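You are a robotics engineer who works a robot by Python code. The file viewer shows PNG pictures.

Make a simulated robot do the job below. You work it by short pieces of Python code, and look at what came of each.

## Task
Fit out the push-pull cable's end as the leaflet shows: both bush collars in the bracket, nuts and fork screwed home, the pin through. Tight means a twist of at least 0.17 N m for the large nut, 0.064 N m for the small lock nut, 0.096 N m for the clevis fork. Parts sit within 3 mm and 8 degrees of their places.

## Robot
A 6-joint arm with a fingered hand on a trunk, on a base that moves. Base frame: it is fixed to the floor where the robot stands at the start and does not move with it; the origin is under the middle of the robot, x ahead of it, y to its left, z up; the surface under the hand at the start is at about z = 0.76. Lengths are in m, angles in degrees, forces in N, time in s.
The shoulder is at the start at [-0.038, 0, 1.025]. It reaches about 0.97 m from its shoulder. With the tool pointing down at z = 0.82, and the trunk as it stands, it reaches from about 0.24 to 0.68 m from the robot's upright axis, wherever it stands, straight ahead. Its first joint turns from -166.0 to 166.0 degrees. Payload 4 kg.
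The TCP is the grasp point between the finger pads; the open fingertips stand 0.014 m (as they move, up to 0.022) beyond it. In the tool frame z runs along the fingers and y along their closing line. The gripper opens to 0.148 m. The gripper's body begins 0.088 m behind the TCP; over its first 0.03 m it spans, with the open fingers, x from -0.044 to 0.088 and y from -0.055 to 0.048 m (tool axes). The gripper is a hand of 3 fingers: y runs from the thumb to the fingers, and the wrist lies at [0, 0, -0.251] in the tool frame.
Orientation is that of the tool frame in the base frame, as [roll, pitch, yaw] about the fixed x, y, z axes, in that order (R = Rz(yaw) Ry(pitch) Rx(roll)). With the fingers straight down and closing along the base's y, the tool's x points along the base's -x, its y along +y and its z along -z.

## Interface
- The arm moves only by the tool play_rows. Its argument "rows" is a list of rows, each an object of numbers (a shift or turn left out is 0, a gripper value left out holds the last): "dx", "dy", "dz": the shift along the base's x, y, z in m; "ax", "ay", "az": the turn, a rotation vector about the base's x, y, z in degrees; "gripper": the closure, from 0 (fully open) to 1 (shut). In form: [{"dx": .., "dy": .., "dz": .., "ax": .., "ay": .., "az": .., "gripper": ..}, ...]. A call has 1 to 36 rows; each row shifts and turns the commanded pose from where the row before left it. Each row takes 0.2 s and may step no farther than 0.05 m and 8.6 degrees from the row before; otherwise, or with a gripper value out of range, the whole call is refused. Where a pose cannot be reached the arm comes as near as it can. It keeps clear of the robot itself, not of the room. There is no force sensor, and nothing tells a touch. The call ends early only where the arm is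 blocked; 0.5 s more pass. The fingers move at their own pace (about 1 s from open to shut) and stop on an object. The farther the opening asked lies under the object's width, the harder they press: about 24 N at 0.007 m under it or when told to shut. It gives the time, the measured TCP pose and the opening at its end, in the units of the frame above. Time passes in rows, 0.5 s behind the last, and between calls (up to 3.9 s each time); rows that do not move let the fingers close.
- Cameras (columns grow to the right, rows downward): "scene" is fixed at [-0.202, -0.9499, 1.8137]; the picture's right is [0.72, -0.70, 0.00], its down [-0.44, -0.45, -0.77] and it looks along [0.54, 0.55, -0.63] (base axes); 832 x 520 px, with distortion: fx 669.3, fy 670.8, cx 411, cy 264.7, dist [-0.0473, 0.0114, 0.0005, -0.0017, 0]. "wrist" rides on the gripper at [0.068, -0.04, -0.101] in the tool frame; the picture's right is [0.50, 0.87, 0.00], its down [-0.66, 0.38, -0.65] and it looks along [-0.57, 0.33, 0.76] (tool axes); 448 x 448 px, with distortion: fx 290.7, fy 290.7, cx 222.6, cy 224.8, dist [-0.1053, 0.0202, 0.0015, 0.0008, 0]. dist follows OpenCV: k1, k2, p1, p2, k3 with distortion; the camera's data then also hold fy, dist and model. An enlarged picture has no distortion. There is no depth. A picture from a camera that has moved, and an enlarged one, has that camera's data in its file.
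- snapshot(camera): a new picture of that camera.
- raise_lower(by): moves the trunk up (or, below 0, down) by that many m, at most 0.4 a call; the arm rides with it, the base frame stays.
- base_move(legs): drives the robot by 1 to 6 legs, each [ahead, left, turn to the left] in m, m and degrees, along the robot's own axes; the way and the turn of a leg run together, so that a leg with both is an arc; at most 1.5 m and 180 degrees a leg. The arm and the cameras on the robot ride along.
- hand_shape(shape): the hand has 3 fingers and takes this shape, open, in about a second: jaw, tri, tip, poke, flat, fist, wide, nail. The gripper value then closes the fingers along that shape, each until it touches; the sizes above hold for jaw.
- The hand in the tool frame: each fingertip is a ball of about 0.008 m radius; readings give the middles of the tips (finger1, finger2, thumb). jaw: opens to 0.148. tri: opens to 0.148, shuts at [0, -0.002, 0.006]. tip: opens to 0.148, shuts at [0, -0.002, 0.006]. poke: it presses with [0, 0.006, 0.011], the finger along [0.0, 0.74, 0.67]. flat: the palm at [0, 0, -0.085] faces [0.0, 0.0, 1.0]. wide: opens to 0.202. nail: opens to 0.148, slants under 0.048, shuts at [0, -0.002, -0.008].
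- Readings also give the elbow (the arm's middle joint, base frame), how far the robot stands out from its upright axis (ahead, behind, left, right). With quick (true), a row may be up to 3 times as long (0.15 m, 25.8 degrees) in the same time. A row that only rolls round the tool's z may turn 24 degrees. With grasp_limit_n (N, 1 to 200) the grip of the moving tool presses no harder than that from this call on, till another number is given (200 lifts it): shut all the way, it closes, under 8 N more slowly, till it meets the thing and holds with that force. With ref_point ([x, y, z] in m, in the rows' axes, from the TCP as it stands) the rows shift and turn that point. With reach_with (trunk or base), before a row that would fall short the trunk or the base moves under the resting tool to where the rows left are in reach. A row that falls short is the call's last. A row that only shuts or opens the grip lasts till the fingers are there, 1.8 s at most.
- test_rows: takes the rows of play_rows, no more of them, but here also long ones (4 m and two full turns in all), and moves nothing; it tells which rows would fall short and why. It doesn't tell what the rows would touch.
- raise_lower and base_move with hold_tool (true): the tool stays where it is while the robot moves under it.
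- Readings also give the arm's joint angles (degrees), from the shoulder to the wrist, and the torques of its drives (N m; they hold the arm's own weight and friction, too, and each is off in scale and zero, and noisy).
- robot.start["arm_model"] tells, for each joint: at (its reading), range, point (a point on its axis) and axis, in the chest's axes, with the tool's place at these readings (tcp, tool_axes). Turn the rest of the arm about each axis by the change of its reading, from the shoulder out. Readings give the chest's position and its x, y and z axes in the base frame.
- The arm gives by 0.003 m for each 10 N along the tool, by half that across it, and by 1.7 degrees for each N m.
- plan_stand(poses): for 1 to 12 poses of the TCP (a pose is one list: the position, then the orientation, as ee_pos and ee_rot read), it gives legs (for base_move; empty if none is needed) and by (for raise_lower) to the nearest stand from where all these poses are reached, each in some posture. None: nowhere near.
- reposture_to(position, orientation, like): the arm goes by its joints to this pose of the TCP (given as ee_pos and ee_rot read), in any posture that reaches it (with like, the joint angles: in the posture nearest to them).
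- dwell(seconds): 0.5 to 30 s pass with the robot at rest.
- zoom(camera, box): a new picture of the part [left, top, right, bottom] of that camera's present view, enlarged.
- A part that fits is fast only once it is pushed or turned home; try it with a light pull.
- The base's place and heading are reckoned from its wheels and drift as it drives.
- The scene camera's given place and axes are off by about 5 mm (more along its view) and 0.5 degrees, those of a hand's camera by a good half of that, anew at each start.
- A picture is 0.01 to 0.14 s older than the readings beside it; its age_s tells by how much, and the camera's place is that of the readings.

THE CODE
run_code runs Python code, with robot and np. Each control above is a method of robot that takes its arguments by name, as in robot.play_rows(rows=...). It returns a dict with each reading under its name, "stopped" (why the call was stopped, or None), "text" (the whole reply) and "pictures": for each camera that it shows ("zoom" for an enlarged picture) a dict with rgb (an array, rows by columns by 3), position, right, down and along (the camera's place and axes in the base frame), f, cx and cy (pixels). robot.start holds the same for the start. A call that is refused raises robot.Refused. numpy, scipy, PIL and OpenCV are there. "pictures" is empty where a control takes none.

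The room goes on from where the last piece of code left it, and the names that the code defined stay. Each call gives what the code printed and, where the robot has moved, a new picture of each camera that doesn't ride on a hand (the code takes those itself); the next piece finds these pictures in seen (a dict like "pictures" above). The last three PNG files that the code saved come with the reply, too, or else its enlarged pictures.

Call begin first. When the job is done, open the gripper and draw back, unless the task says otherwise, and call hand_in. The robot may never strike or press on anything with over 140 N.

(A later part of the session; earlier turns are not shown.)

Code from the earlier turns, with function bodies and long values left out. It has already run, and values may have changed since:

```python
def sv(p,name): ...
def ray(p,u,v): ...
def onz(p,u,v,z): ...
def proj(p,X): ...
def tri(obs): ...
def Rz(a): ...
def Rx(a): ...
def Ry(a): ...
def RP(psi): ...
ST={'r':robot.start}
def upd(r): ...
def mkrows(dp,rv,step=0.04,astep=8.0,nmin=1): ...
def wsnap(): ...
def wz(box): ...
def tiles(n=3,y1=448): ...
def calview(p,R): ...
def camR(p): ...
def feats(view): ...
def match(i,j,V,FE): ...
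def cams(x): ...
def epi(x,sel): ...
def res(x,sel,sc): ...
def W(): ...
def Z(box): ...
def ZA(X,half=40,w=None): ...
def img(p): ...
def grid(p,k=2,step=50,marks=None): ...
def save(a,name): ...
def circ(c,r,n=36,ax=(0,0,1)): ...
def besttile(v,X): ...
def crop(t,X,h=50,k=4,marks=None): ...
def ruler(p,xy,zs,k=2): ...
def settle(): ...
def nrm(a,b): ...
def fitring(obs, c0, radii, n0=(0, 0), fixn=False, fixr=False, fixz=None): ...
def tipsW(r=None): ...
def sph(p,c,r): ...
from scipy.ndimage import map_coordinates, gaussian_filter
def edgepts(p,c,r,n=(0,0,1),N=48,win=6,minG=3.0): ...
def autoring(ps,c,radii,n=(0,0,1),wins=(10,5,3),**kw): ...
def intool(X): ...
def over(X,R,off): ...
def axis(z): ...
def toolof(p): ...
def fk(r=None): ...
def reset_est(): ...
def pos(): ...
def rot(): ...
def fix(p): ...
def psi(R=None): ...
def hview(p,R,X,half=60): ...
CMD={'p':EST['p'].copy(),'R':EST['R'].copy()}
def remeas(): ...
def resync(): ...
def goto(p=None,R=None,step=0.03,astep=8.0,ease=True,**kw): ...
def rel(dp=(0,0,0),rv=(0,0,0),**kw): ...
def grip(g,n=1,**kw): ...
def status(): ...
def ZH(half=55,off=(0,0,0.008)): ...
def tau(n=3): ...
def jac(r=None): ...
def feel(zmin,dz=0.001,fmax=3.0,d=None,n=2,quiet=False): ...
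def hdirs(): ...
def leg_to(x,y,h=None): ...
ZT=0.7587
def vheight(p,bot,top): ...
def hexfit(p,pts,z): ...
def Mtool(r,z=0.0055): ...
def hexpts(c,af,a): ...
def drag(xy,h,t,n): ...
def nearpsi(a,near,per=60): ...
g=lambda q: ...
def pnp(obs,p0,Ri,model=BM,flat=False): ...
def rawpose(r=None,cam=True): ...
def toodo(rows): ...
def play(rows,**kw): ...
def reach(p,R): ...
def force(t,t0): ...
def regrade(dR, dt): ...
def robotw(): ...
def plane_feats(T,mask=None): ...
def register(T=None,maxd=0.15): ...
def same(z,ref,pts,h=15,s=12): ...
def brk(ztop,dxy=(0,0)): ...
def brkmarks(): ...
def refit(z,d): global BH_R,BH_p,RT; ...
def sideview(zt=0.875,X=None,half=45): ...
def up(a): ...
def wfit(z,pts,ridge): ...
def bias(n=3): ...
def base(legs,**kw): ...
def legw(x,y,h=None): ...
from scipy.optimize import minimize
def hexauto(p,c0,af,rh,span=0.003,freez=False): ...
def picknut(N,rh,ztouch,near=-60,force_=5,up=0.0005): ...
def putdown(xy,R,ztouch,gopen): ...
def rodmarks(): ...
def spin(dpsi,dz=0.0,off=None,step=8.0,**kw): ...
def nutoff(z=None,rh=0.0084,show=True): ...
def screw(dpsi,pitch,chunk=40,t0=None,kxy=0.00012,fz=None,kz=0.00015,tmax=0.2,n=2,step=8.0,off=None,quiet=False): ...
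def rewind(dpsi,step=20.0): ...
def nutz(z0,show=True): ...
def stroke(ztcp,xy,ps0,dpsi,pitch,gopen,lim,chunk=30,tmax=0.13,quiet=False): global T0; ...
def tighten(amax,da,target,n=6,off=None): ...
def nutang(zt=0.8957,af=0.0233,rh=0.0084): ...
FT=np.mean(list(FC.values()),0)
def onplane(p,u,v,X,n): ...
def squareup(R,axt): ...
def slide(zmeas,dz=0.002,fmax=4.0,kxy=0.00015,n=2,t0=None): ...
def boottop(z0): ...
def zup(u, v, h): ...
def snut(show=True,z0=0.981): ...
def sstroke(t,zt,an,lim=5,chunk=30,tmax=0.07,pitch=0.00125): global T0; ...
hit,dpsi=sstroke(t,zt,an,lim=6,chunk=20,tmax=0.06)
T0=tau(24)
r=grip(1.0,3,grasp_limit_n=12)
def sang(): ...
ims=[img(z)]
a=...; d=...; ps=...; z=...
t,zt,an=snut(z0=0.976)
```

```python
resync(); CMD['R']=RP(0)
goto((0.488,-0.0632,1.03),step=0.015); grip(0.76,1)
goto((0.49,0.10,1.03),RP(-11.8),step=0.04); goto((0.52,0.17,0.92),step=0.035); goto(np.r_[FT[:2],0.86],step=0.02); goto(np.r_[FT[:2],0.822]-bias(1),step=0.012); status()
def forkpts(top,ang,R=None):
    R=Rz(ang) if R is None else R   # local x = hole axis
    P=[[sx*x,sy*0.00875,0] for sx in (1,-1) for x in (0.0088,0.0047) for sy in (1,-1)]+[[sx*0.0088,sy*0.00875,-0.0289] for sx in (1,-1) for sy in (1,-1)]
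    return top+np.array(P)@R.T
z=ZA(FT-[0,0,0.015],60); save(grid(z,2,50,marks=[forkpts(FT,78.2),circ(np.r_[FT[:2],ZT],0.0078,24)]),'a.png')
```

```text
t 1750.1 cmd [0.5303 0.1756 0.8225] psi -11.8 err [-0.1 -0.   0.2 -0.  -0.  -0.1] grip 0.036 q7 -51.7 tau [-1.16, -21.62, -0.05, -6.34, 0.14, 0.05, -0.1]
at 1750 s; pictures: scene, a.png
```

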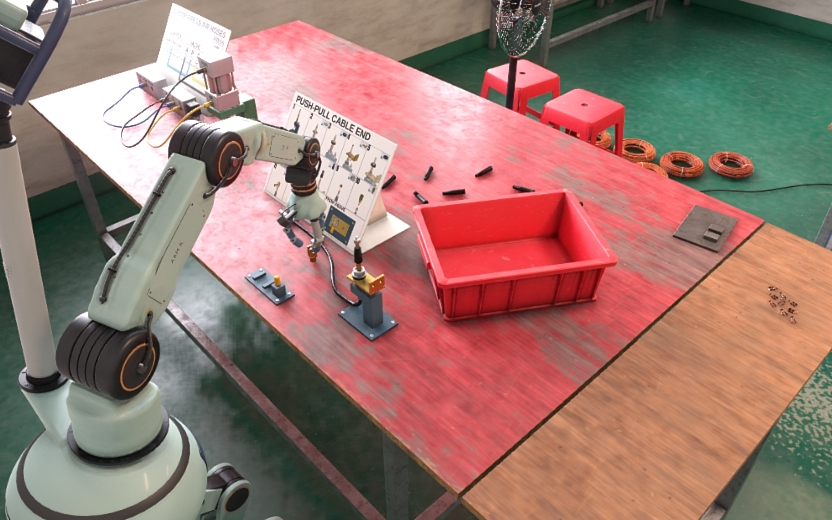

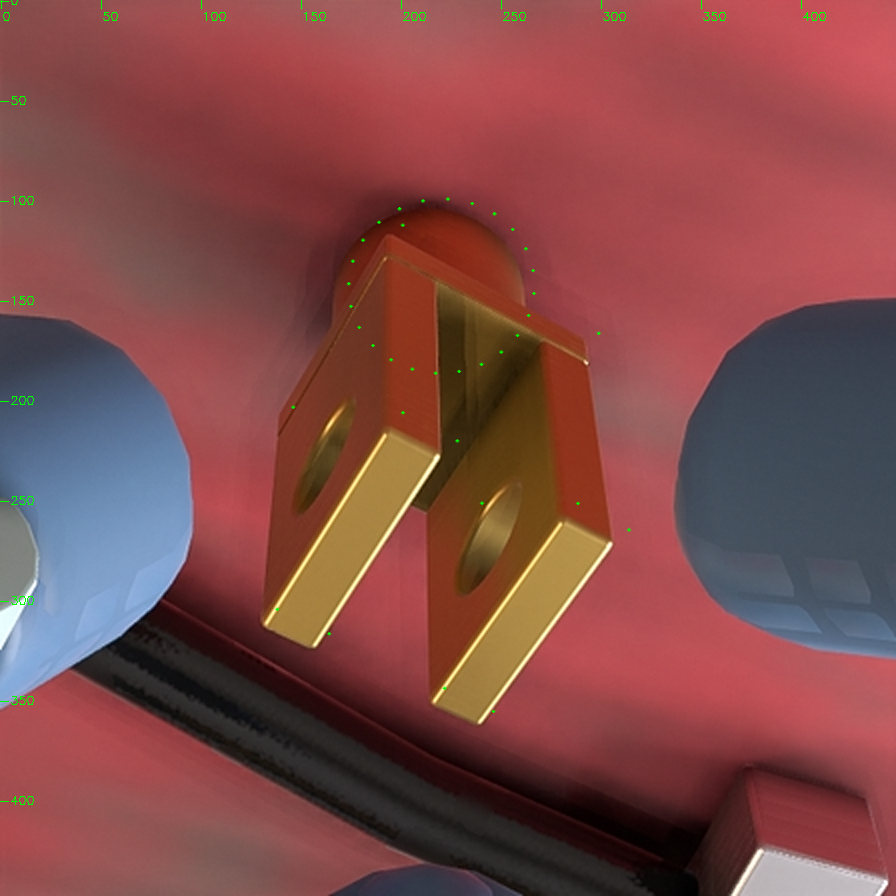

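```python
FM={}
for nm,x in (('A',-0.0088),('a',-0.0047),('b',0.0047),('B',0.0088)):
    for s,y in (('+',0.00875),('-',-0.00875)):
        FM[nm+s]=(x,y,0); FM[nm+s+'0']=(x,y,-0.0289)
ob={'A+':(193,215),'a+':(220,227),'A-':(131,311),'a-':(157,323),'b+':(281,260),'B+':(306,272),'b-':(216,350),'B-':(240,362),'A+0':(193,117)}
pf,Rf,e=pnp([(z,ob)],FT,Rz(78.2),model=FM,flat=True); print(pf,np.degrees(np.arctan2(Rf[1,0],Rf[0,0])),e)
C=np.mean([onz(z,*ob[k],FT[2]) for k in ob if len(k)==2],0); print(C,C-pos())
def forkedges():
    E=[]
    for a,b in ((-0.0088,-0.0047),(0.0047,0.0088)):
        E+=[((a,-0.00875,0),(a,0.00875,0)),((b,-0.00875,0),(b,0.00875,0)),((a,0.00875,0),(b,0.00875,0)),((a,-0.00875,0),(b,-0.00875,0))]
    return E
def edgescore(z,P,Tn,gx,gy):
    uv=proj(z,P); t=proj(z,P+Tn*0.01)-uv; n=np.c_[t[:,1],-t[:,0]]; n/=np.linalg.norm(n,axis=1)[:,None]
    v=np.stack([map_coordinates(gx[:,:,k],[uv[:,1],uv[:,0]],order=1,mode='constant')*n[:,0]+map_coordinates(gy[:,:,k],[uv[:,1],uv[:,0]],order=1,mode='constant')*n[:,1] for k in range(3)],1)
    return -np.sqrt(np.linalg.norm(v,axis=1)).mean()
def forkauto(z,c0,a0,span=0.002,aspan=20):
    a=gaussian_filter(img(z).astype(float),(1.0,1.0,0)); gy,gx=np.gradient(a,axis=(0,1))
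    gxb,gyb=gaussian_filter(gx,(2.5,2.5,0)),gaussian_filter(gy,(2.5,2.5,0))
    P=[];Tn=[]
    for p_,q_ in forkedges():
        p_=np.array(p_);q_=np.array(q_); n=10 if np.linalg.norm(q_-p_)>0.01 else 5
        for s in np.linspace(0.15,0.85,n): P.append(p_+(q_-p_)*s); Tn.append((q_-p_)/np.linalg.norm(q_-p_)*0.01)
    P=np.array(P);Tn=np.array(Tn)
    def sc(x,gx,gy): R=Rz(x[2]); return edgescore(z,np.array(c0)+[x[0]/1000,x[1]/1000,0]+P@R.T,Tn@R.T,gx,gy)
    gr=np.arange(-span*1000,span*1000+.01,0.7)
    cand=sorted((sc((i,j,an),gxb,gyb),i,j,an) for i in gr for j in gr for an in np.arange(a0-aspan,a0+aspan+.1,4))[:5]
    best=min((minimize(sc,c[1:],args=(gx,gy),method='Nelder-Mead',options=dict(initial_simplex=np.array(c[1:])+np.r_[[[0,0,0]],np.diag([.3,.3,2])],xatol=.02,fatol=1e-3)) for c in cand),key=lambda s:s.fun)
    return np.array(c0)+[best.x[0]/1000,best.x[1]/1000,0],best.x[2]
cf,af=forkauto(z,FT,78.2,0.003); print(cf,af)
d=cf-pos(); grip(0.79,1)
goto(CMD['p']+[d[0],d[1],0.795-pos()[2]],RP(af-90),step=0.007); goto(np.r_[CMD['p'][:2],0.7875-bias(2)[2]],step=0.004); status()
z=ZA(cf-[0,0,0.017],80); cf,af=forkauto(z,cf,af); print(cf,af,cf-pos())
save(grid(z,2,50,marks=[forkpts(cf,af),circ(np.r_[cf[:2],ZT],0.0078,24)]),'a.png')
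```

```text
[0.531 0.176 0.803] 78.3914204287634 0.7932442444507595
[0.5315 0.1762 0.8022] [ 0.0012  0.0006 -0.0204]
[0.5315 0.1761 0.8022] 78.45559477297806
t 1753.6 cmd [0.5316 0.1762 0.7879] psi -11.5 err [-1.2  0.6 -1.5 -0.1  0.   0.1] grip 0.0313 q7 -51.9 tau [-1.27, -21.78, -0.08, -6.38, 0.06, 0.03, -0.01]
[0.5307 0.1759 0.8022] 78.45413402797604 [ 0.0003 -0.0008  0.0159]
at 1754 s; pictures: scene, a.png
```

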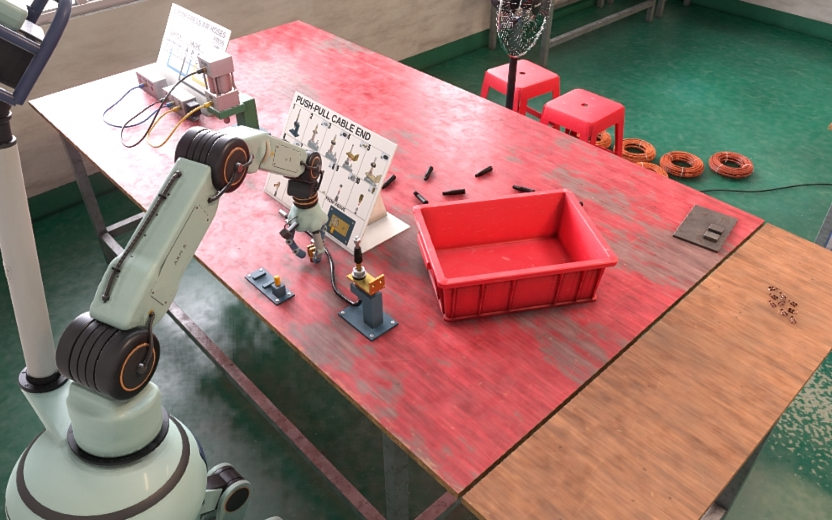

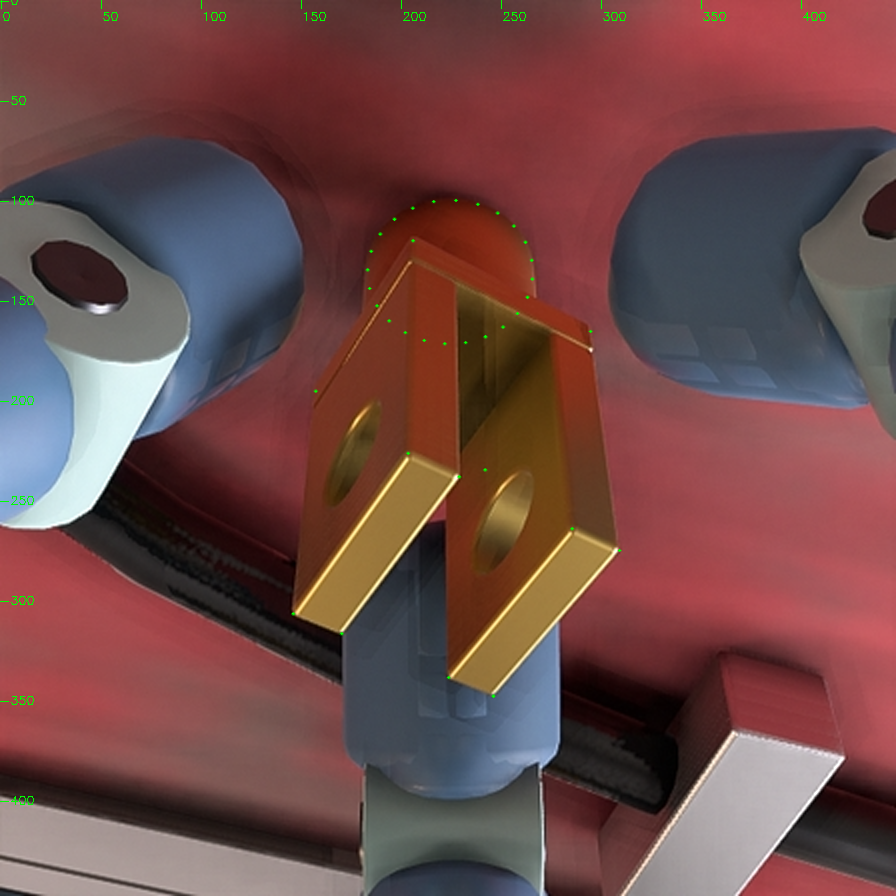

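```python
rel((0.0006,0.0006,0.0005),step=0.002); grip(0.825,2)
z=ZA(cf-[0,0,0.017],80); cf,af=forkauto(z,cf,af); print(intool(cf),af-psi(rot()))
r=grip(1.0,5,grasp_limit_n=7); zg=pos()[2]; print(r['grip_width'],r['fingertips'],pos())
z1=ZA(cf-[0,0,0.017],80); cf,af=forkauto(z1,cf,af); hf_top=intool(cf); daf=af-psi(rot()); print(hf_top,daf)
m1=[forkpts(cf,af),circ(np.r_[cf[:2],ZT],0.0078,24)]
rel((0,0,0.012),step=0.004); rel((0,0,0.03),step=0.01); status()
X=pos()+rot()@hf_top; z2=ZA(X-[0,0,0.017],80); c2,a2=forkauto(z2,X,psi(rot())+daf); print(intool(c2),a2-psi(rot()))
save(np.hstack([grid(z1,2,50,marks=m1),grid(z2,2,50,marks=[forkpts(c2,a2),circ(c2-[0,0,0.0435],0.0078,24)])]),'a.png')
```

```text
[-0.0001 -0.0024 -0.0156] 91.63028325358226
0.0258 [[0.0156, 0.0084, 0.004], [-0.0138, 0.0079, 0.0042], [-0.0005, -0.0175, 0.0045]] [0.5312 0.1775 0.7865]
[ 0.     -0.0017 -0.0157] 92.72566314578766
t 1758.8 cmd [0.5322 0.1768 0.8304] psi -11.5 err [ 0.1  0.5 -0.8  0.  -0.   0. ] grip 0.0253 q7 -52.1 tau [-1.3, -21.78, -0.18, -7.0, 0.11, 0.16, -0.08]
[-0.     -0.0016 -0.0157] 93.31407196378478
at 1759 s; pictures: scene, a.png
```

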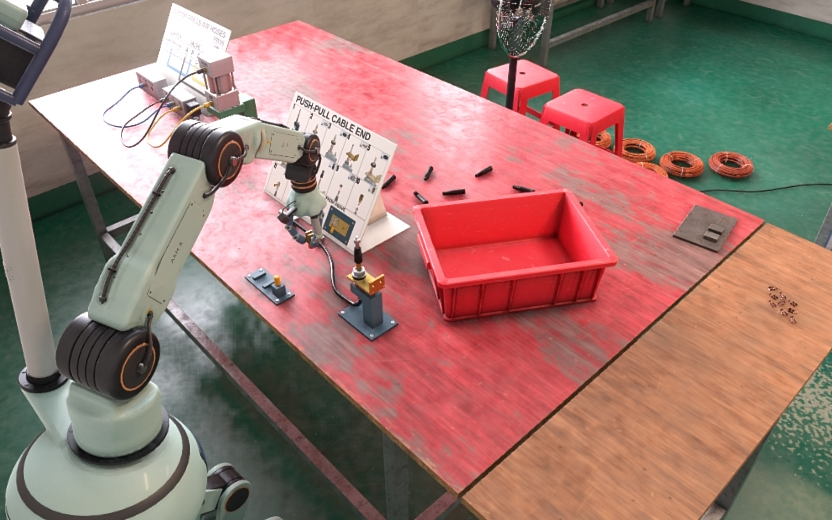

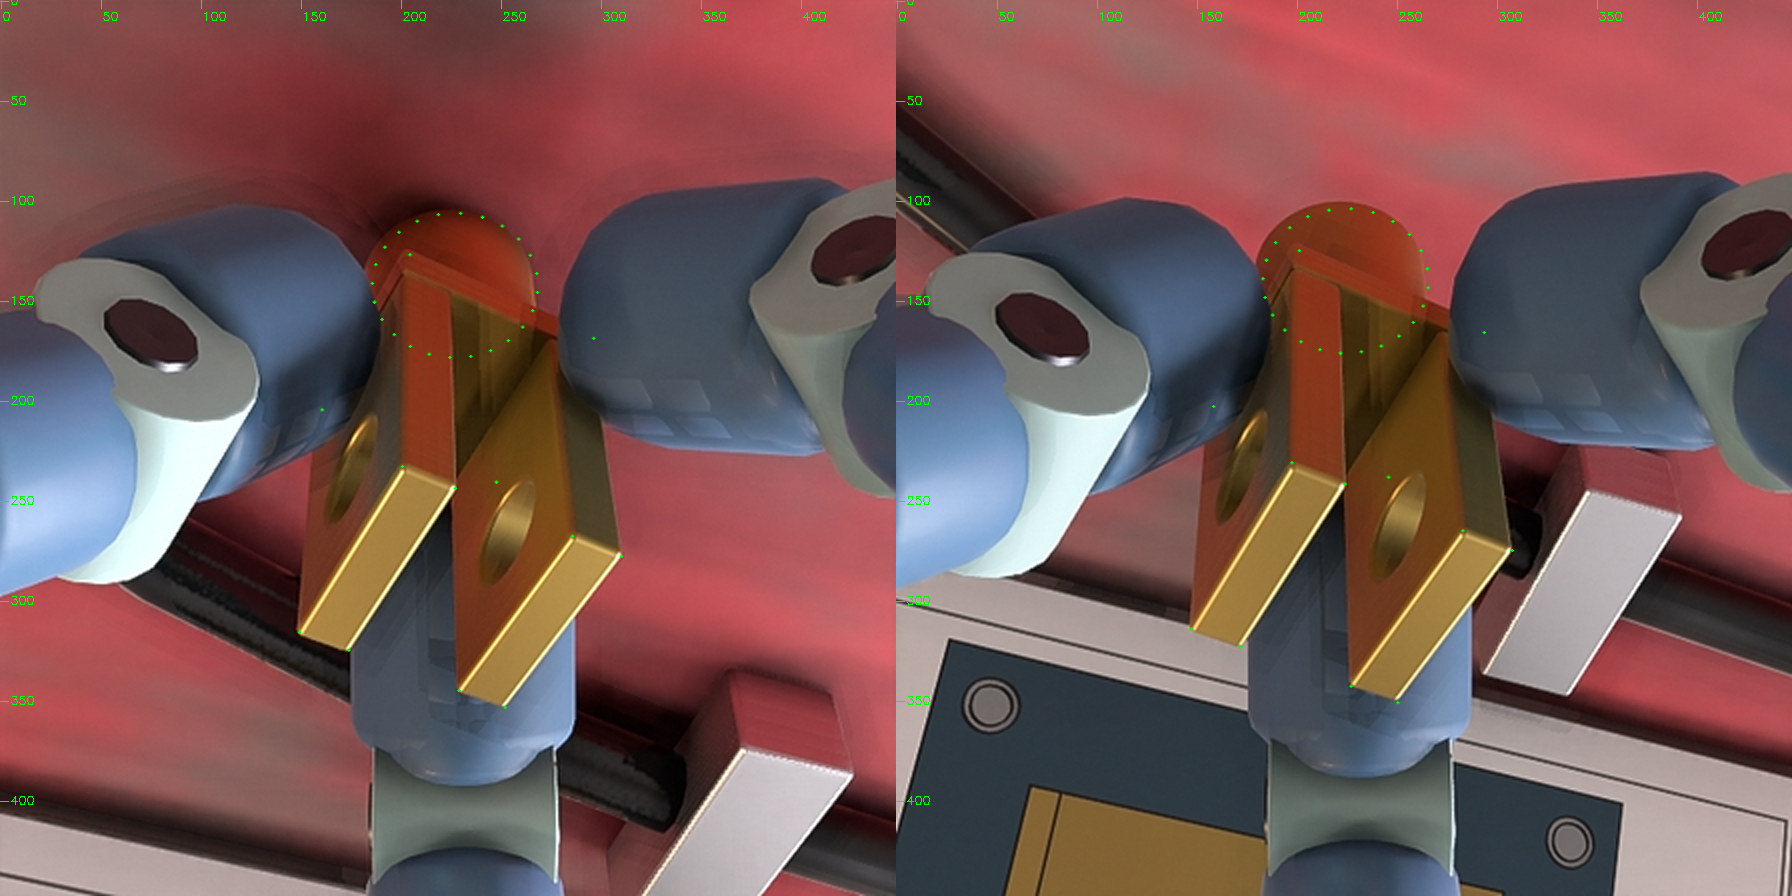

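```python
hf_top=intool(c2); daf=a2-psi(rot())
Xb=c2-[0,0,0.0435]
cb,n,rr,e=fitring([(z2,0,[(181,130),(190,113),(205,103),(222,100),(240,104),(254,115),(263,135)])],Xb,[0.0078],fixn=True,fixz=Xb[2],fixr=True); hf_bot=intool(cb); print(hf_bot,e)
goto((0.51,0.16,0.92),RP(0),step=0.025); goto((0.49,0.08,1.04),RP(30),step=0.03)
goto(over(np.r_[0.488,-0.063,0.9826+0.022],RP(65),hf_bot),RP(65),step=0.03); status()
X=pos()+rot()@hf_top; z2=ZA(X-[0,0,0.017],80); c2,a2=forkauto(z2,X,psi(rot())+daf); hf_top=intool(c2); daf=a2-psi(rot()); print(hf_top,daf)
z=ZA(axis(0.992),50); save(np.hstack([grid(z2,2,50,marks=[forkpts(c2,a2)]),grid(z,2,50,marks=[circ(np.r_[0.488,-0.063,0.9826],0.003,16),circ(pos()+rot()@hf_bot,0.0078,24)])]),'a.png')
```

```text
[ 0.0003 -0.0025  0.0278] 0.060498488310944974
t 1764.1 cmd [ 0.4859 -0.0616  1.0324] psi 65.0 err [-1.   0.9  0.1  0.1 -0.  -0.4] grip 0.0257 q7 -153.7 tau [-0.07, -16.69, -0.15, -6.93, -0.04, -0.1, 0.02]
[-0.0001 -0.0021 -0.0157] 94.02257264088465
at 1764 s; pictures: scene, a.png
```

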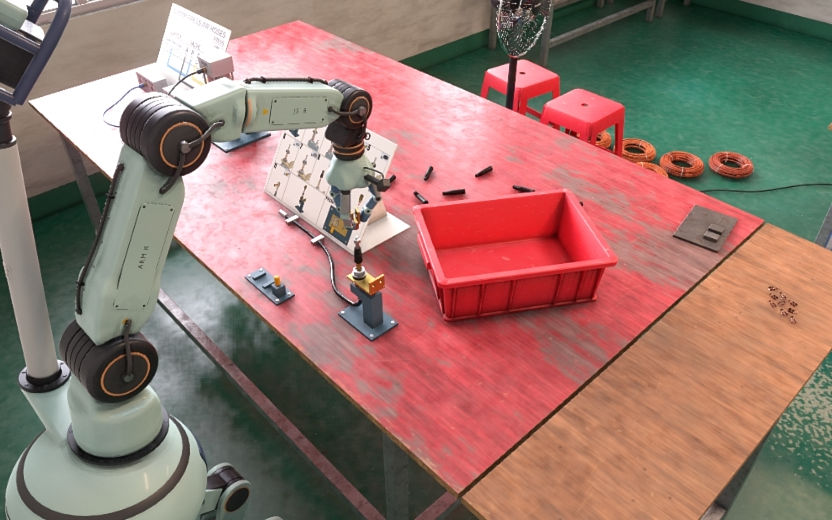

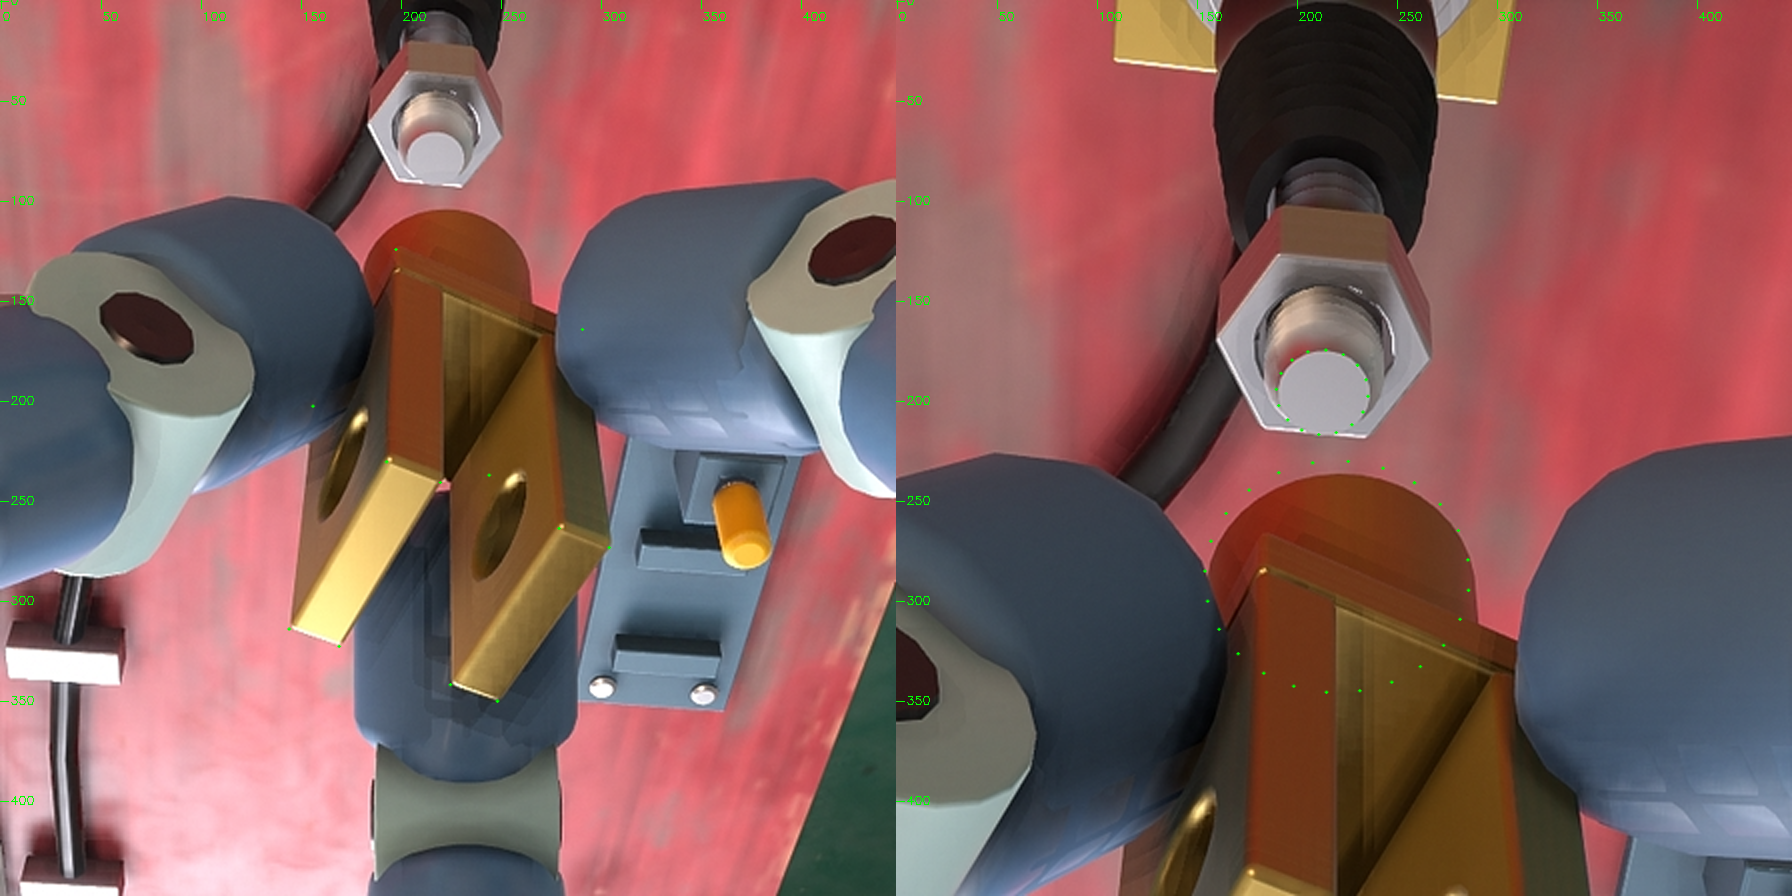

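```python
tipc,n,rr,e=autoring([z],onz(z,213.5,196,0.9826),[0.003],fixn=True,fixz=0.9826,fixr=True,wins=(4,3,2)); print('tip',tipc,e)
Xb=pos()+rot()@hf_bot
cb,n,rr,e=fitring([(z,0,[(158,278),(172,255),(195,241),(222,236.5),(250,242),(275,260),(288,288)])],Xb,[0.0078],fixn=True,fixz=Xb[2],fixr=True); hf_bot=intool(cb); print(hf_bot,e)
Rf_,tl=squareup(RP(65),hf_top-hf_bot); print('tilt',tl)
goto(over(np.r_[tipc[:2],0.9826+0.004],RP(65),hf_bot)-bias(1),RP(65),step=0.006); status()
Xb=pos()+rot()@hf_bot; print(Xb-tipc)
z=ZA(axis(0.982),50); save(grid(z,2,50,marks=[hexpts(np.r_[tipc[:2],0.9761],0.0126,-0.7),hexpts(np.r_[tipc[:2],0.9685],0.0126,-0.7),circ(Xb,0.0078,24)]),'a.png')
```

```text
tip [ 0.4879 -0.0629  0.9826] 0.08710043935904768
[-0.0002 -0.0019  0.0278] 0.04746298184925941
tilt 0.29182902094777835
t 1765.2 cmd [ 0.4871 -0.0631  1.0143] psi 65.0 err [-0.7  0.9 -0.6  0.1 -0.   0.2] grip 0.0256 q7 -154.4 tau [0.17, -16.7, -0.15, -7.38, 0.03, 0.03, -0.03]
[0.0003 0.0001 0.0033]
at 1765 s; pictures: scene, a.png
```

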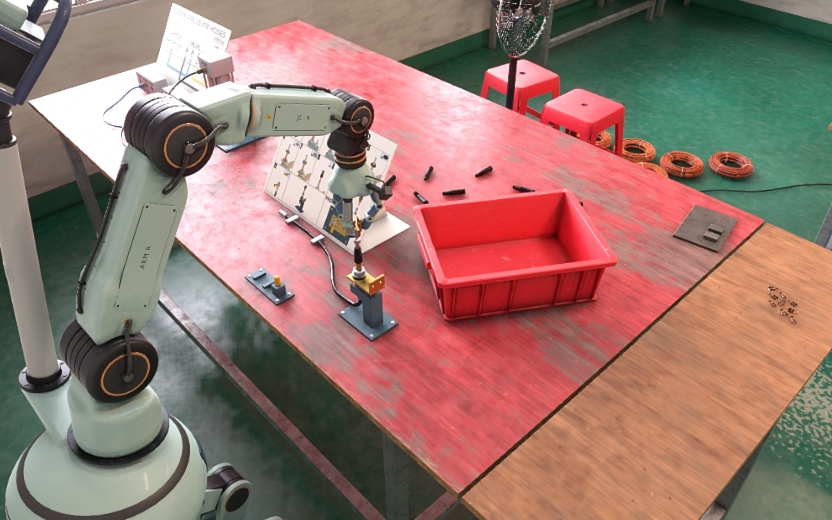

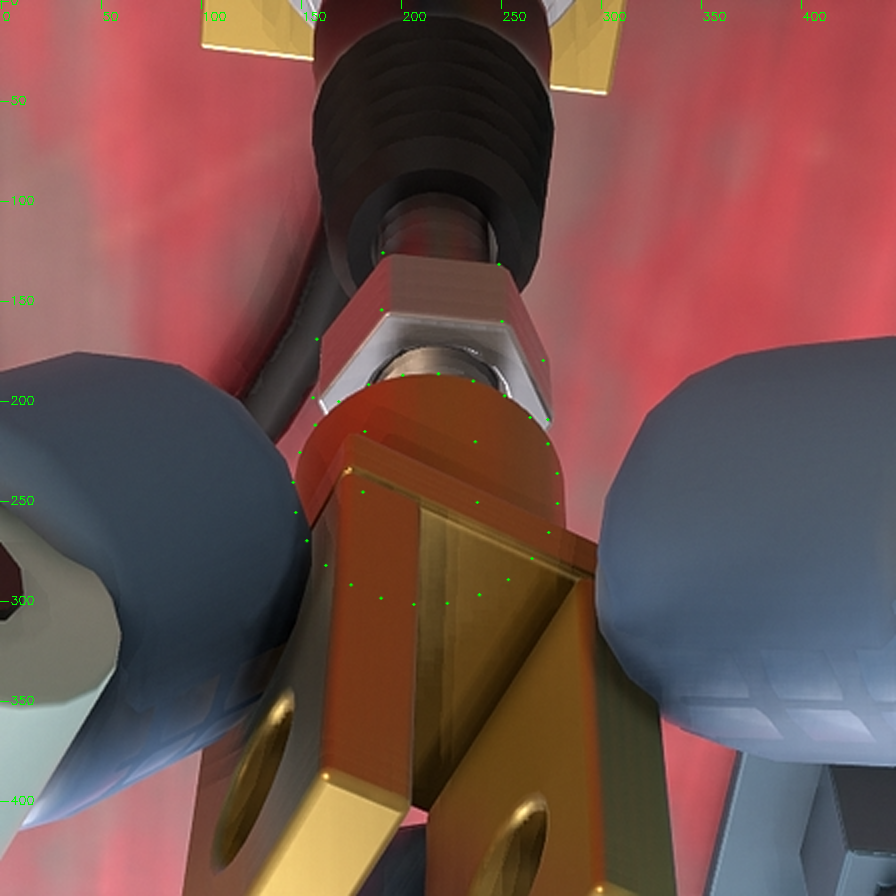

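```python
rel((-0.0003,0,0),step=0.002); T0=tau(6)
print(slide(0.9761+0.0278,dz=0.0008,fmax=1.8,kxy=0.0002))
Xb=pos()+rot()@hf_bot; print(Xb,ST['r']['fingertips'])
z=ZA(axis(0.982),50); save(grid(z,2,50,marks=[hexpts(np.r_[tipc[:2],0.9761],0.0126,-0.7),hexpts(np.r_[tipc[:2],0.9685],0.0126,-0.7),circ(Xb,0.0078,24)]),'a.png')
```

```text
z 1.0132 xy [ 0.4855 -0.0611] F [-0.2 -0.   0.1] g 0.0253
z 1.0125 xy [ 0.4862 -0.0624] F [-0.3  0.1  0. ] g 0.0253
z 1.0114 xy [ 0.4862 -0.062 ] F [-1.3  0.1 -1.3] g 0.025
z 1.0118 xy [ 0.4863 -0.062 ] F [-1.1  0.  -1.3] g 0.0249
z 1.0114 xy [ 0.4862 -0.062 ] F [-0.7 -0.  -0.7] g 0.025
z 1.0104 xy [ 0.4857 -0.0624] F [-0.1 -0.   1.4] g 0.0251
z 1.0097 xy [ 0.4854 -0.0628] F [1.3 1.  3.8] g 0.0248
True
[ 0.4873 -0.0633  0.9819] [[0.0152, 0.0088, 0.0028], [-0.0135, 0.0079, 0.0043], [-0.0005, -0.0175, 0.0045]]
at 1774 s; pictures: scene, a.png
```

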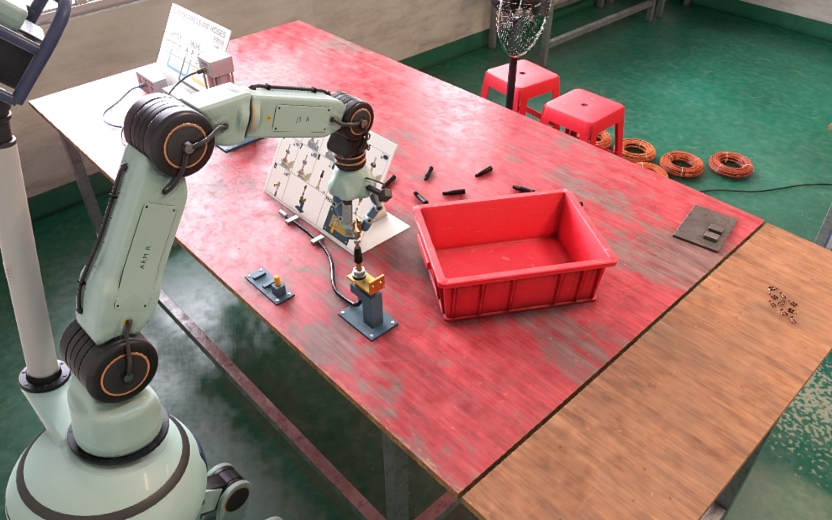

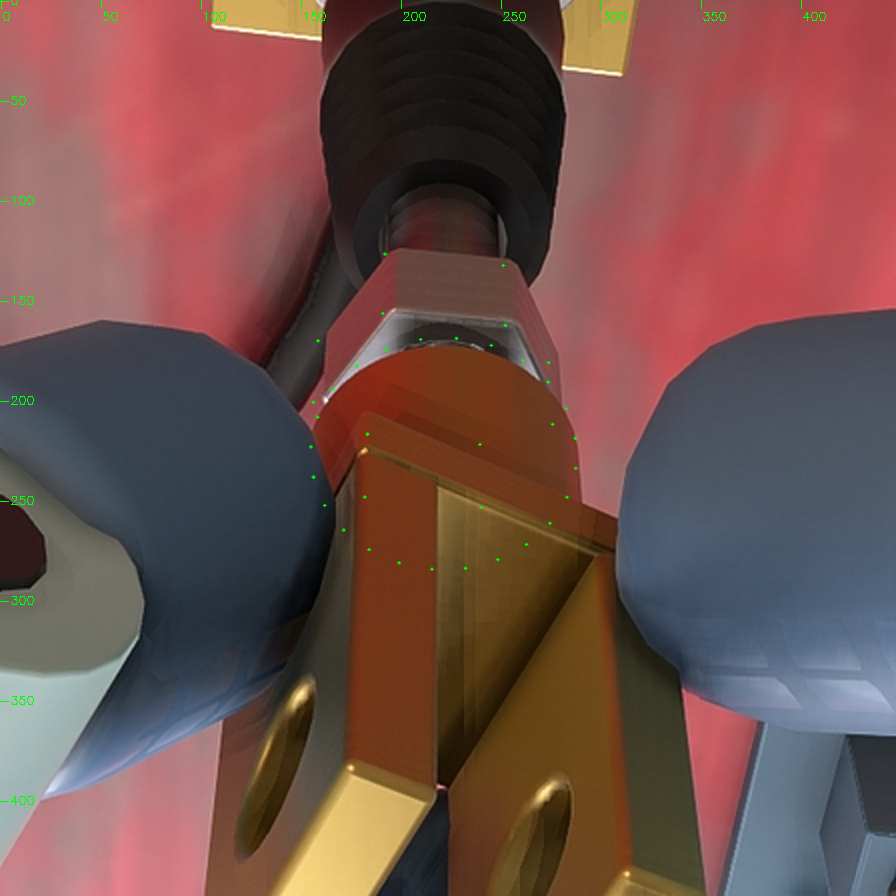

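```python
held=np.array([-0.0002,-0.0019,0.0])
T0[6]=-0.05
screw(315,0.00125,chunk=35,fz=1.5,kz=0.0002,kxy=0.00018,tmax=0.09,n=3)
status(); print(pos(),ST['r']['fingertips'])
Xb=pos()+rot()@hf_bot; print(Xb)
z=ZA(axis(0.982),50); save(grid(z,2,50,marks=[hexpts(np.r_[tipc[:2],0.9761],0.0126,-0.7),hexpts(np.r_[tipc[:2],0.9685],0.0126,-0.7),circ(Xb,0.0078,24)]),'a.png')
```

```text
psi 30 cmd [ 0.4872 -0.0622  1.0086] err [-0.8  0.5  1.6 -0.  -0.1 -0.1] F [0.9 0.1 3.2] t7 -0.047 g 0.0249
psi -5 cmd [ 0.4885 -0.0618  1.0088] err [-1.2  0.   0.7  0.2  0.1 -0.2] F [-0.6  1.5  0.9] t7 -0.060 g 0.0257
psi -40 cmd [ 0.4895 -0.0619  1.0086] err [-1.5  1.   0.2  0.1 -0.2  0.1] F [ 0.6 -0.2  2.9] t7 -0.060 g 0.0255
psi -75 cmd [ 0.4903 -0.0628  1.0087] err [-0.4  0.4  1.3 -0.2 -0.1 -0.1] F [-0.3  0.   1.3] t7 -0.040 g 0.0233
psi -110 cmd [ 0.4904 -0.0639  1.0086] err [-1.2  0.   1.2 -0.2  0.   0. ] F [ 1.3 -2.   0.8] t7 -0.033 g 0.0229
psi -145 cmd [ 0.49   -0.0653  1.0084] err [-1.3  0.4  0.5 -0.1  0.2  0.1] F [ 0.1 -1.   0.7] t7 -0.043 g 0.0229
psi 180 cmd [ 0.489  -0.0659  1.0081] err [-1.3  0.   1.4 -0.2 -0.1 -0.1] F [-2.6  1.4  1.6] t7 -0.033 g 0.0238
psi 145 cmd [ 0.4875 -0.0654  1.008 ] err [-0.3  0.2  0.7 -0.1  0.4 -0.1] F [-2.7 -0.9  0.5] t7 -0.037 g 0.0237
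psi 110 cmd [ 0.4863 -0.0648  1.0077] err [-0.6  0.9  1.3  0.   0.3 -0.1] F [-0.5  0.2  0.8] t7 -0.063 g 0.0239
t 1796.5 cmd [ 0.4862 -0.0647  1.0075] psi 110.0 err [-0.5  0.9  1.4  0.   0.3  0. ] grip 0.0242 q7 160.6 tau [0.71, -16.19, -0.03, -7.01, 0.01, 0.03, -0.01]
[ 0.4857 -0.0639  1.0089] [[0.0156, 0.0086, 0.0033], [-0.0125, 0.0073, 0.0042], [-0.0001, -0.0176, 0.005]]
[ 0.4873 -0.063   0.9811]
at 1797 s; pictures: scene, a.png
```

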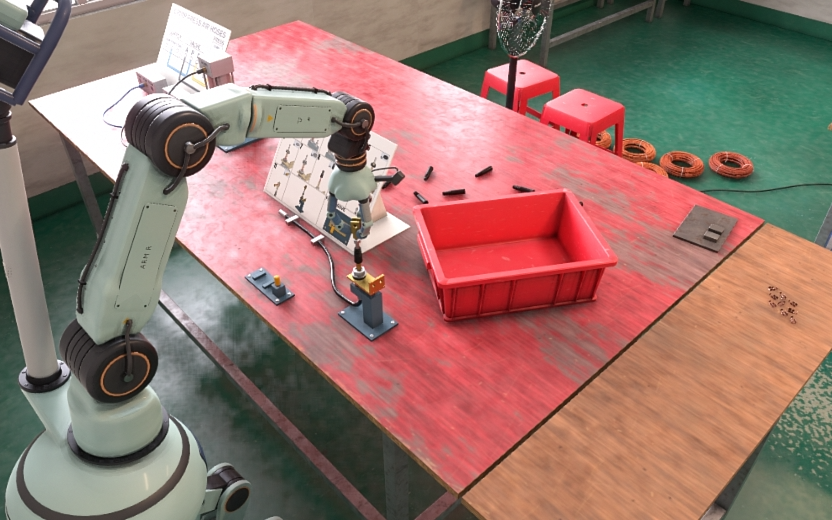

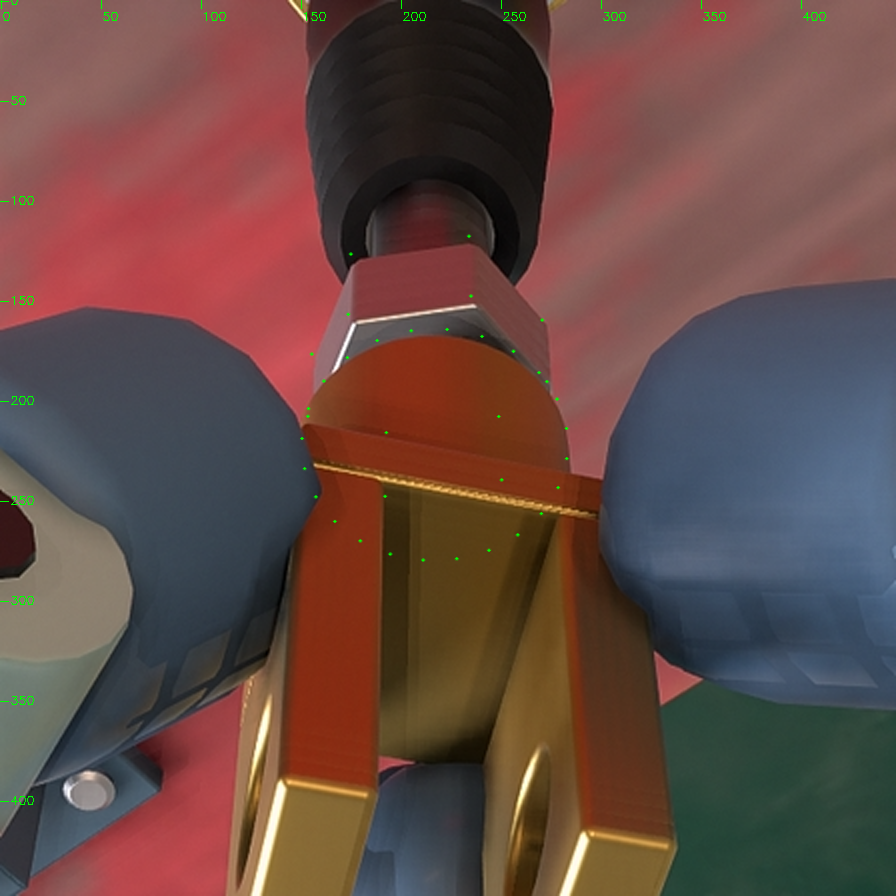

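```python
za=ZA(axis(0.982),50)
for i in range(5):
    rel((0,0,0.0007),step=0.002); F=force(tau(3),T0); print(np.round(pos(),4),np.round(F,1))
    if F[2]<-2.5: break
zb=ZA(axis(0.982),50); rel((0,0,-0.0007*i),step=0.002); print(np.round(force(tau(3),T0),1))
save(np.hstack([img(za),img(zb)]),'a.png')
```

```text
[ 0.4857 -0.0639  1.0089] [-0.2  0.2  0.6]
[ 0.4856 -0.0639  1.0091] [-0.3 -0.  -1.4]
[ 0.4856 -0.0639  1.0093] [-0.2 -0.5 -1.8]
[ 0.4861 -0.0645  1.0104] [-0.3 -0.6 -3.4]
[ 1.5 -0.  -0. ]
at 1802 s; pictures: scene, a.png
```

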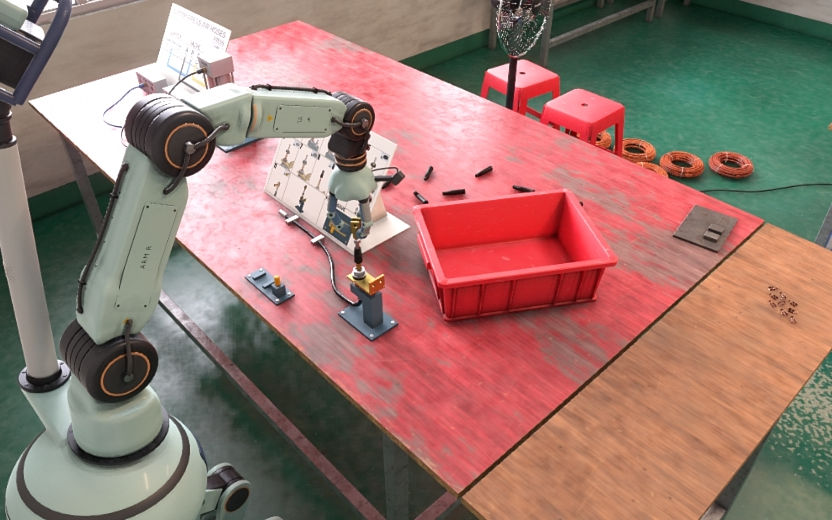

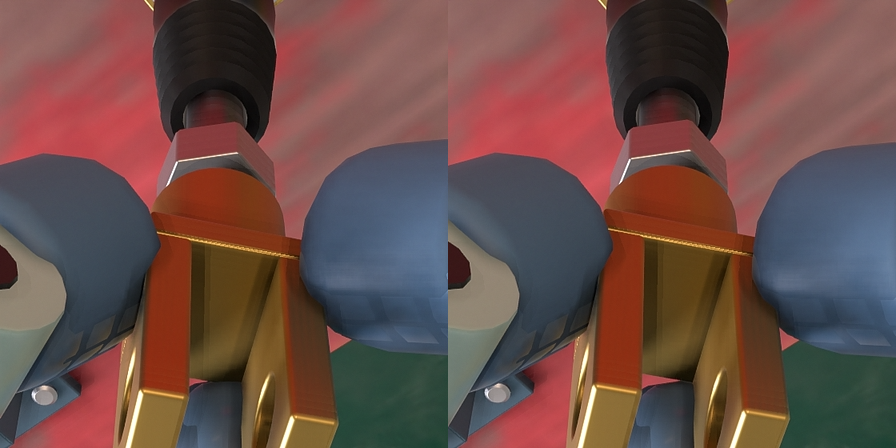

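```python
AX=np.array([0.4879,-0.0630])
def fmeas(z0,a0,show=True):
    X=np.r_[AX,z0]; z=ZA(X-[0,0,0.022],85); c,a=forkauto(z,X,a0,span=0.0021,aspan=24)
    o=np.array(z['position']); d=c-o; s=((AX-o[:2])@d[:2])/(d[:2]@d[:2]); zt=o[2]+s*d[2]
    print('fork top',c,'-> z %.4f'%zt,'ang %.1f'%a,'tcp',pos())
    if show: save(grid(z,2,50,marks=[forkpts(c,a),circ(c-[0,0,0.0435],0.0078,24)]),'a.png')
    return zt,a
grip(0.74,3); rewind(300); a0=110+108; zt,af=fmeas(1.0247,a0)
```

```text
fork top [ 0.4877 -0.0611  1.0247] -> z 1.0267 ang 217.7 tcp [ 0.4856 -0.0637  1.0095]
at 1808 s; pictures: scene, a.png
```

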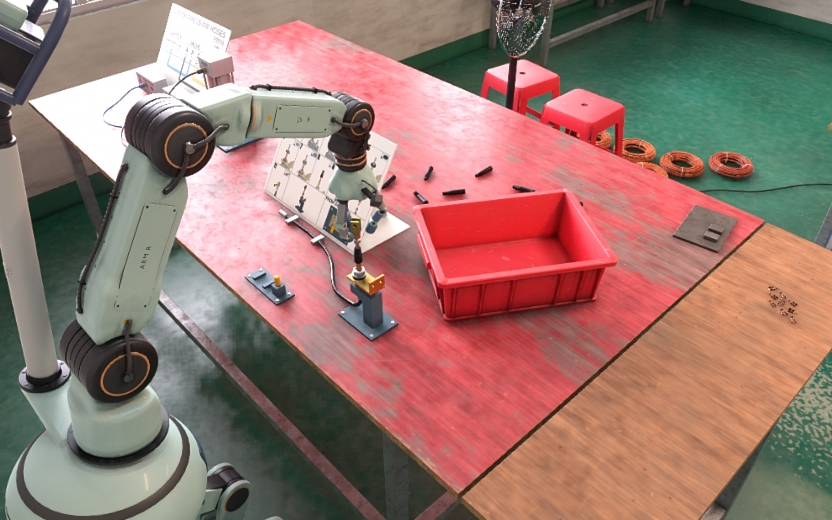

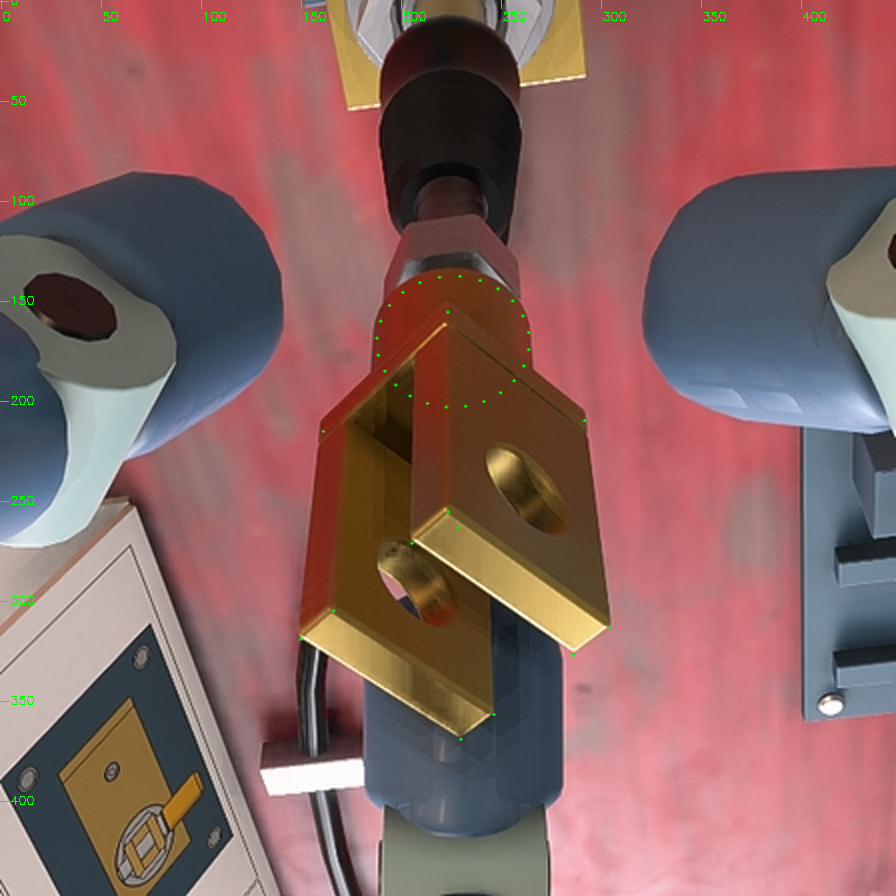

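```python
held=np.array([0,0,0.0])
def fstroke(zt,af,lim=6,chunk=45,tmax=0.07,pitch=0.00125,dl=108):
    global T0
    ps=nearpsi(af-dl,30,90); dpsi=270 if ps-270>=-255 else ps+255
    X=np.r_[AX,zt-0.0165]
    goto(X-bias(1),RP(ps),step=0.003); d=X-pos()
    if np.linalg.norm(d)>0.0007: rel(d*0.8,step=0.002)
    T0=tau(4); T0[6]=-0.05
    r=grip(1.0,3,grasp_limit_n=lim); print('tcp',pos(),r['grip_width'],r['fingertips'],np.round(force(tau(2),T0),1))
    hit=screw(dpsi,pitch,chunk=chunk,fz=0.3,kz=0.0002,kxy=0.00015,tmax=tmax,n=3)
    return hit,dpsi
zt=1.0255
for k in range(3):
    hit,dpsi=fstroke(zt,af)
    if hit: print('HIT',np.round(tau(12)[6]-T0[6],3)); z=ZH(80,(0,0,0.006)); save(img(z),'a.png'); break
    grip(0.74,2); rewind(dpsi); zm,af=fmeas(zt-0.00094,af-dpsi); zt-=0.00094
```

```text
tcp [ 0.4883 -0.0629  1.0093] 0.0149 [[0.0163, 0.0099, 0.0055], [-0.013, 0.0074, 0.0064], [-0.0006, -0.015, 0.0062]] [ 1.1 -0.7  0.2]
psi -25 cmd [ 0.4888 -0.0636  1.0083] err [-0.4 -0.1  0.2 -0.2  0.1 -0.4] F [ 0.  -3.  -0.4] t7 -0.040 g 0.0153
psi -70 cmd [ 0.4888 -0.064   1.008 ] err [-0.9 -0.4  1.3 -0.1  0.1 -0.3] F [-2.3 -2.4 -3. ] t7 -0.017 g 0.0155
psi -115 cmd [ 0.4885 -0.0644  1.0075] err [-1.   0.8  0.8  0.   0.1 -0.2] F [-2.9 -2.5 -0.2] t7 -0.027 g 0.0161
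psi -160 cmd [ 0.4881 -0.0648  1.0072] err [-2.1  1.4  0.8  0.   0.2 -0.1] F [-5.4  1.2 -0.4] t7 0.000 g 0.0156
psi 155 cmd [ 0.4877 -0.0646  1.0069] err [-0.9  1.2  1.4 -0.1  0.1 -0.1] F [-4.7  3.9 -0.9] t7 -0.040 g 0.0144
psi 110 cmd [ 0.4873 -0.0642  1.0065] err [-0.3  1.3  1.7 -0.1 -0.2 -0.2] F [-1.1  3.9 -2.1] t7 -0.040 g 0.0144
fork top [ 0.4882 -0.0628  1.0246] -> z 1.0249 ang -46.2 tcp [ 0.4869 -0.063   1.0082]
tcp [ 0.4878 -0.0633  1.0076] 0.017 [[0.0166, 0.0092, 0.0059], [-0.0138, 0.0067, 0.0059], [-0.0006, -0.0161, 0.0054]] [-0.   0.4 -0.2]
psi -19 cmd [ 0.4881 -0.0638  1.0058] err [-1.1  0.5  2.1  0.  -0.   0. ] F [ 1.6 -1.6 -0. ] t7 -0.060 g 0.0171
psi -64 cmd [ 0.4884 -0.0641  1.0056] err [-0.5  1.1  2.5 -0.1 -0.  -0.1] F [-0.1 -0.4 -0.1] t7 -0.037 g 0.0171
psi -109 cmd [ 0.4884 -0.0641  1.0054] err [-1.   0.6  1.8 -0.2  0.1 -0.1] F [-0.4 -0.4 -0.3] t7 -0.040 g 0.017
psi -154 cmd [ 0.4883 -0.0641  1.0051] err [-1.7  0.6  2.9  0.  -0.1 -0.1] F [-0.4  0.2 -0.5] t7 -0.037 g 0.0154
psi 161 cmd [ 0.4882 -0.0641  1.0048] err [-0.7  0.8  2.7 -0.1  0.2  0.2] F [-1.  -0.1 -0.1] t7 -0.053 g 0.017
psi 116 cmd [ 0.4881 -0.0641  1.0046] err [-1.1  0.7  2.6 -0.2  0.3 -0.1] F [ 0.2  0.  -0.5] t7 -0.057 g 0.0178
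fork top [ 0.4882 -0.0632  1.0236] -> z 1.0236 ang -310.0 tcp [ 0.488  -0.0644  1.007 ]
tcp [ 0.4879 -0.0624  1.0073] 0.0165 [[0.0163, 0.0098, 0.0069], [-0.0123, 0.0075, 0.0065], [-0.0002, -0.0159, 0.0059]] [ 0.5  0.3 -0.2]
psi -13 cmd [ 0.488  -0.0627  1.0044] err [ 0.2  0.2  3.   0.  -0.2  0.3] F [ 2.8 -1.8  2.1] t7 -0.060 g 0.0156
psi -58 cmd [ 0.4884 -0.063   1.0046] err [ 0.2 -0.9  3.1 -0.  -0.1  0.3] F [ 2.2 -2.3  0.2] t7 -0.043 g 0.0153
psi -103 cmd [ 0.4888 -0.0634  1.0044] err [-0.7 -1.2  3.   0.1 -0.2  0.2] F [-0.1 -3.7 -0.4] t7 -0.007 g 0.0162
psi -148 cmd [ 0.4887 -0.0638  1.0041] err [-1.7 -0.3  2.8 -0.4  0.1  0.1] F [-4.5 -2.   0.3] t7 -0.030 g 0.0161
psi 167 cmd [ 0.4883 -0.0641  1.004 ] err [-1.9  0.3  3.3 -0.3  0.3  0.4] F [-5.4  1.1 -0.1] t7 -0.013 g 0.0158
psi 122 cmd [ 0.4879 -0.0639  1.0037] err [-1.7  1.3  3.3  0.1  0.2 -0. ] F [-2.1  1.9 -0.3] t7 -0.027 g 0.0155
fork top [ 0.4875 -0.0619  1.0227] -> z 1.0236 ang -573.4 tcp [ 0.4866 -0.063   1.0082]
at 1884 s; pictures: scene, a.png
```

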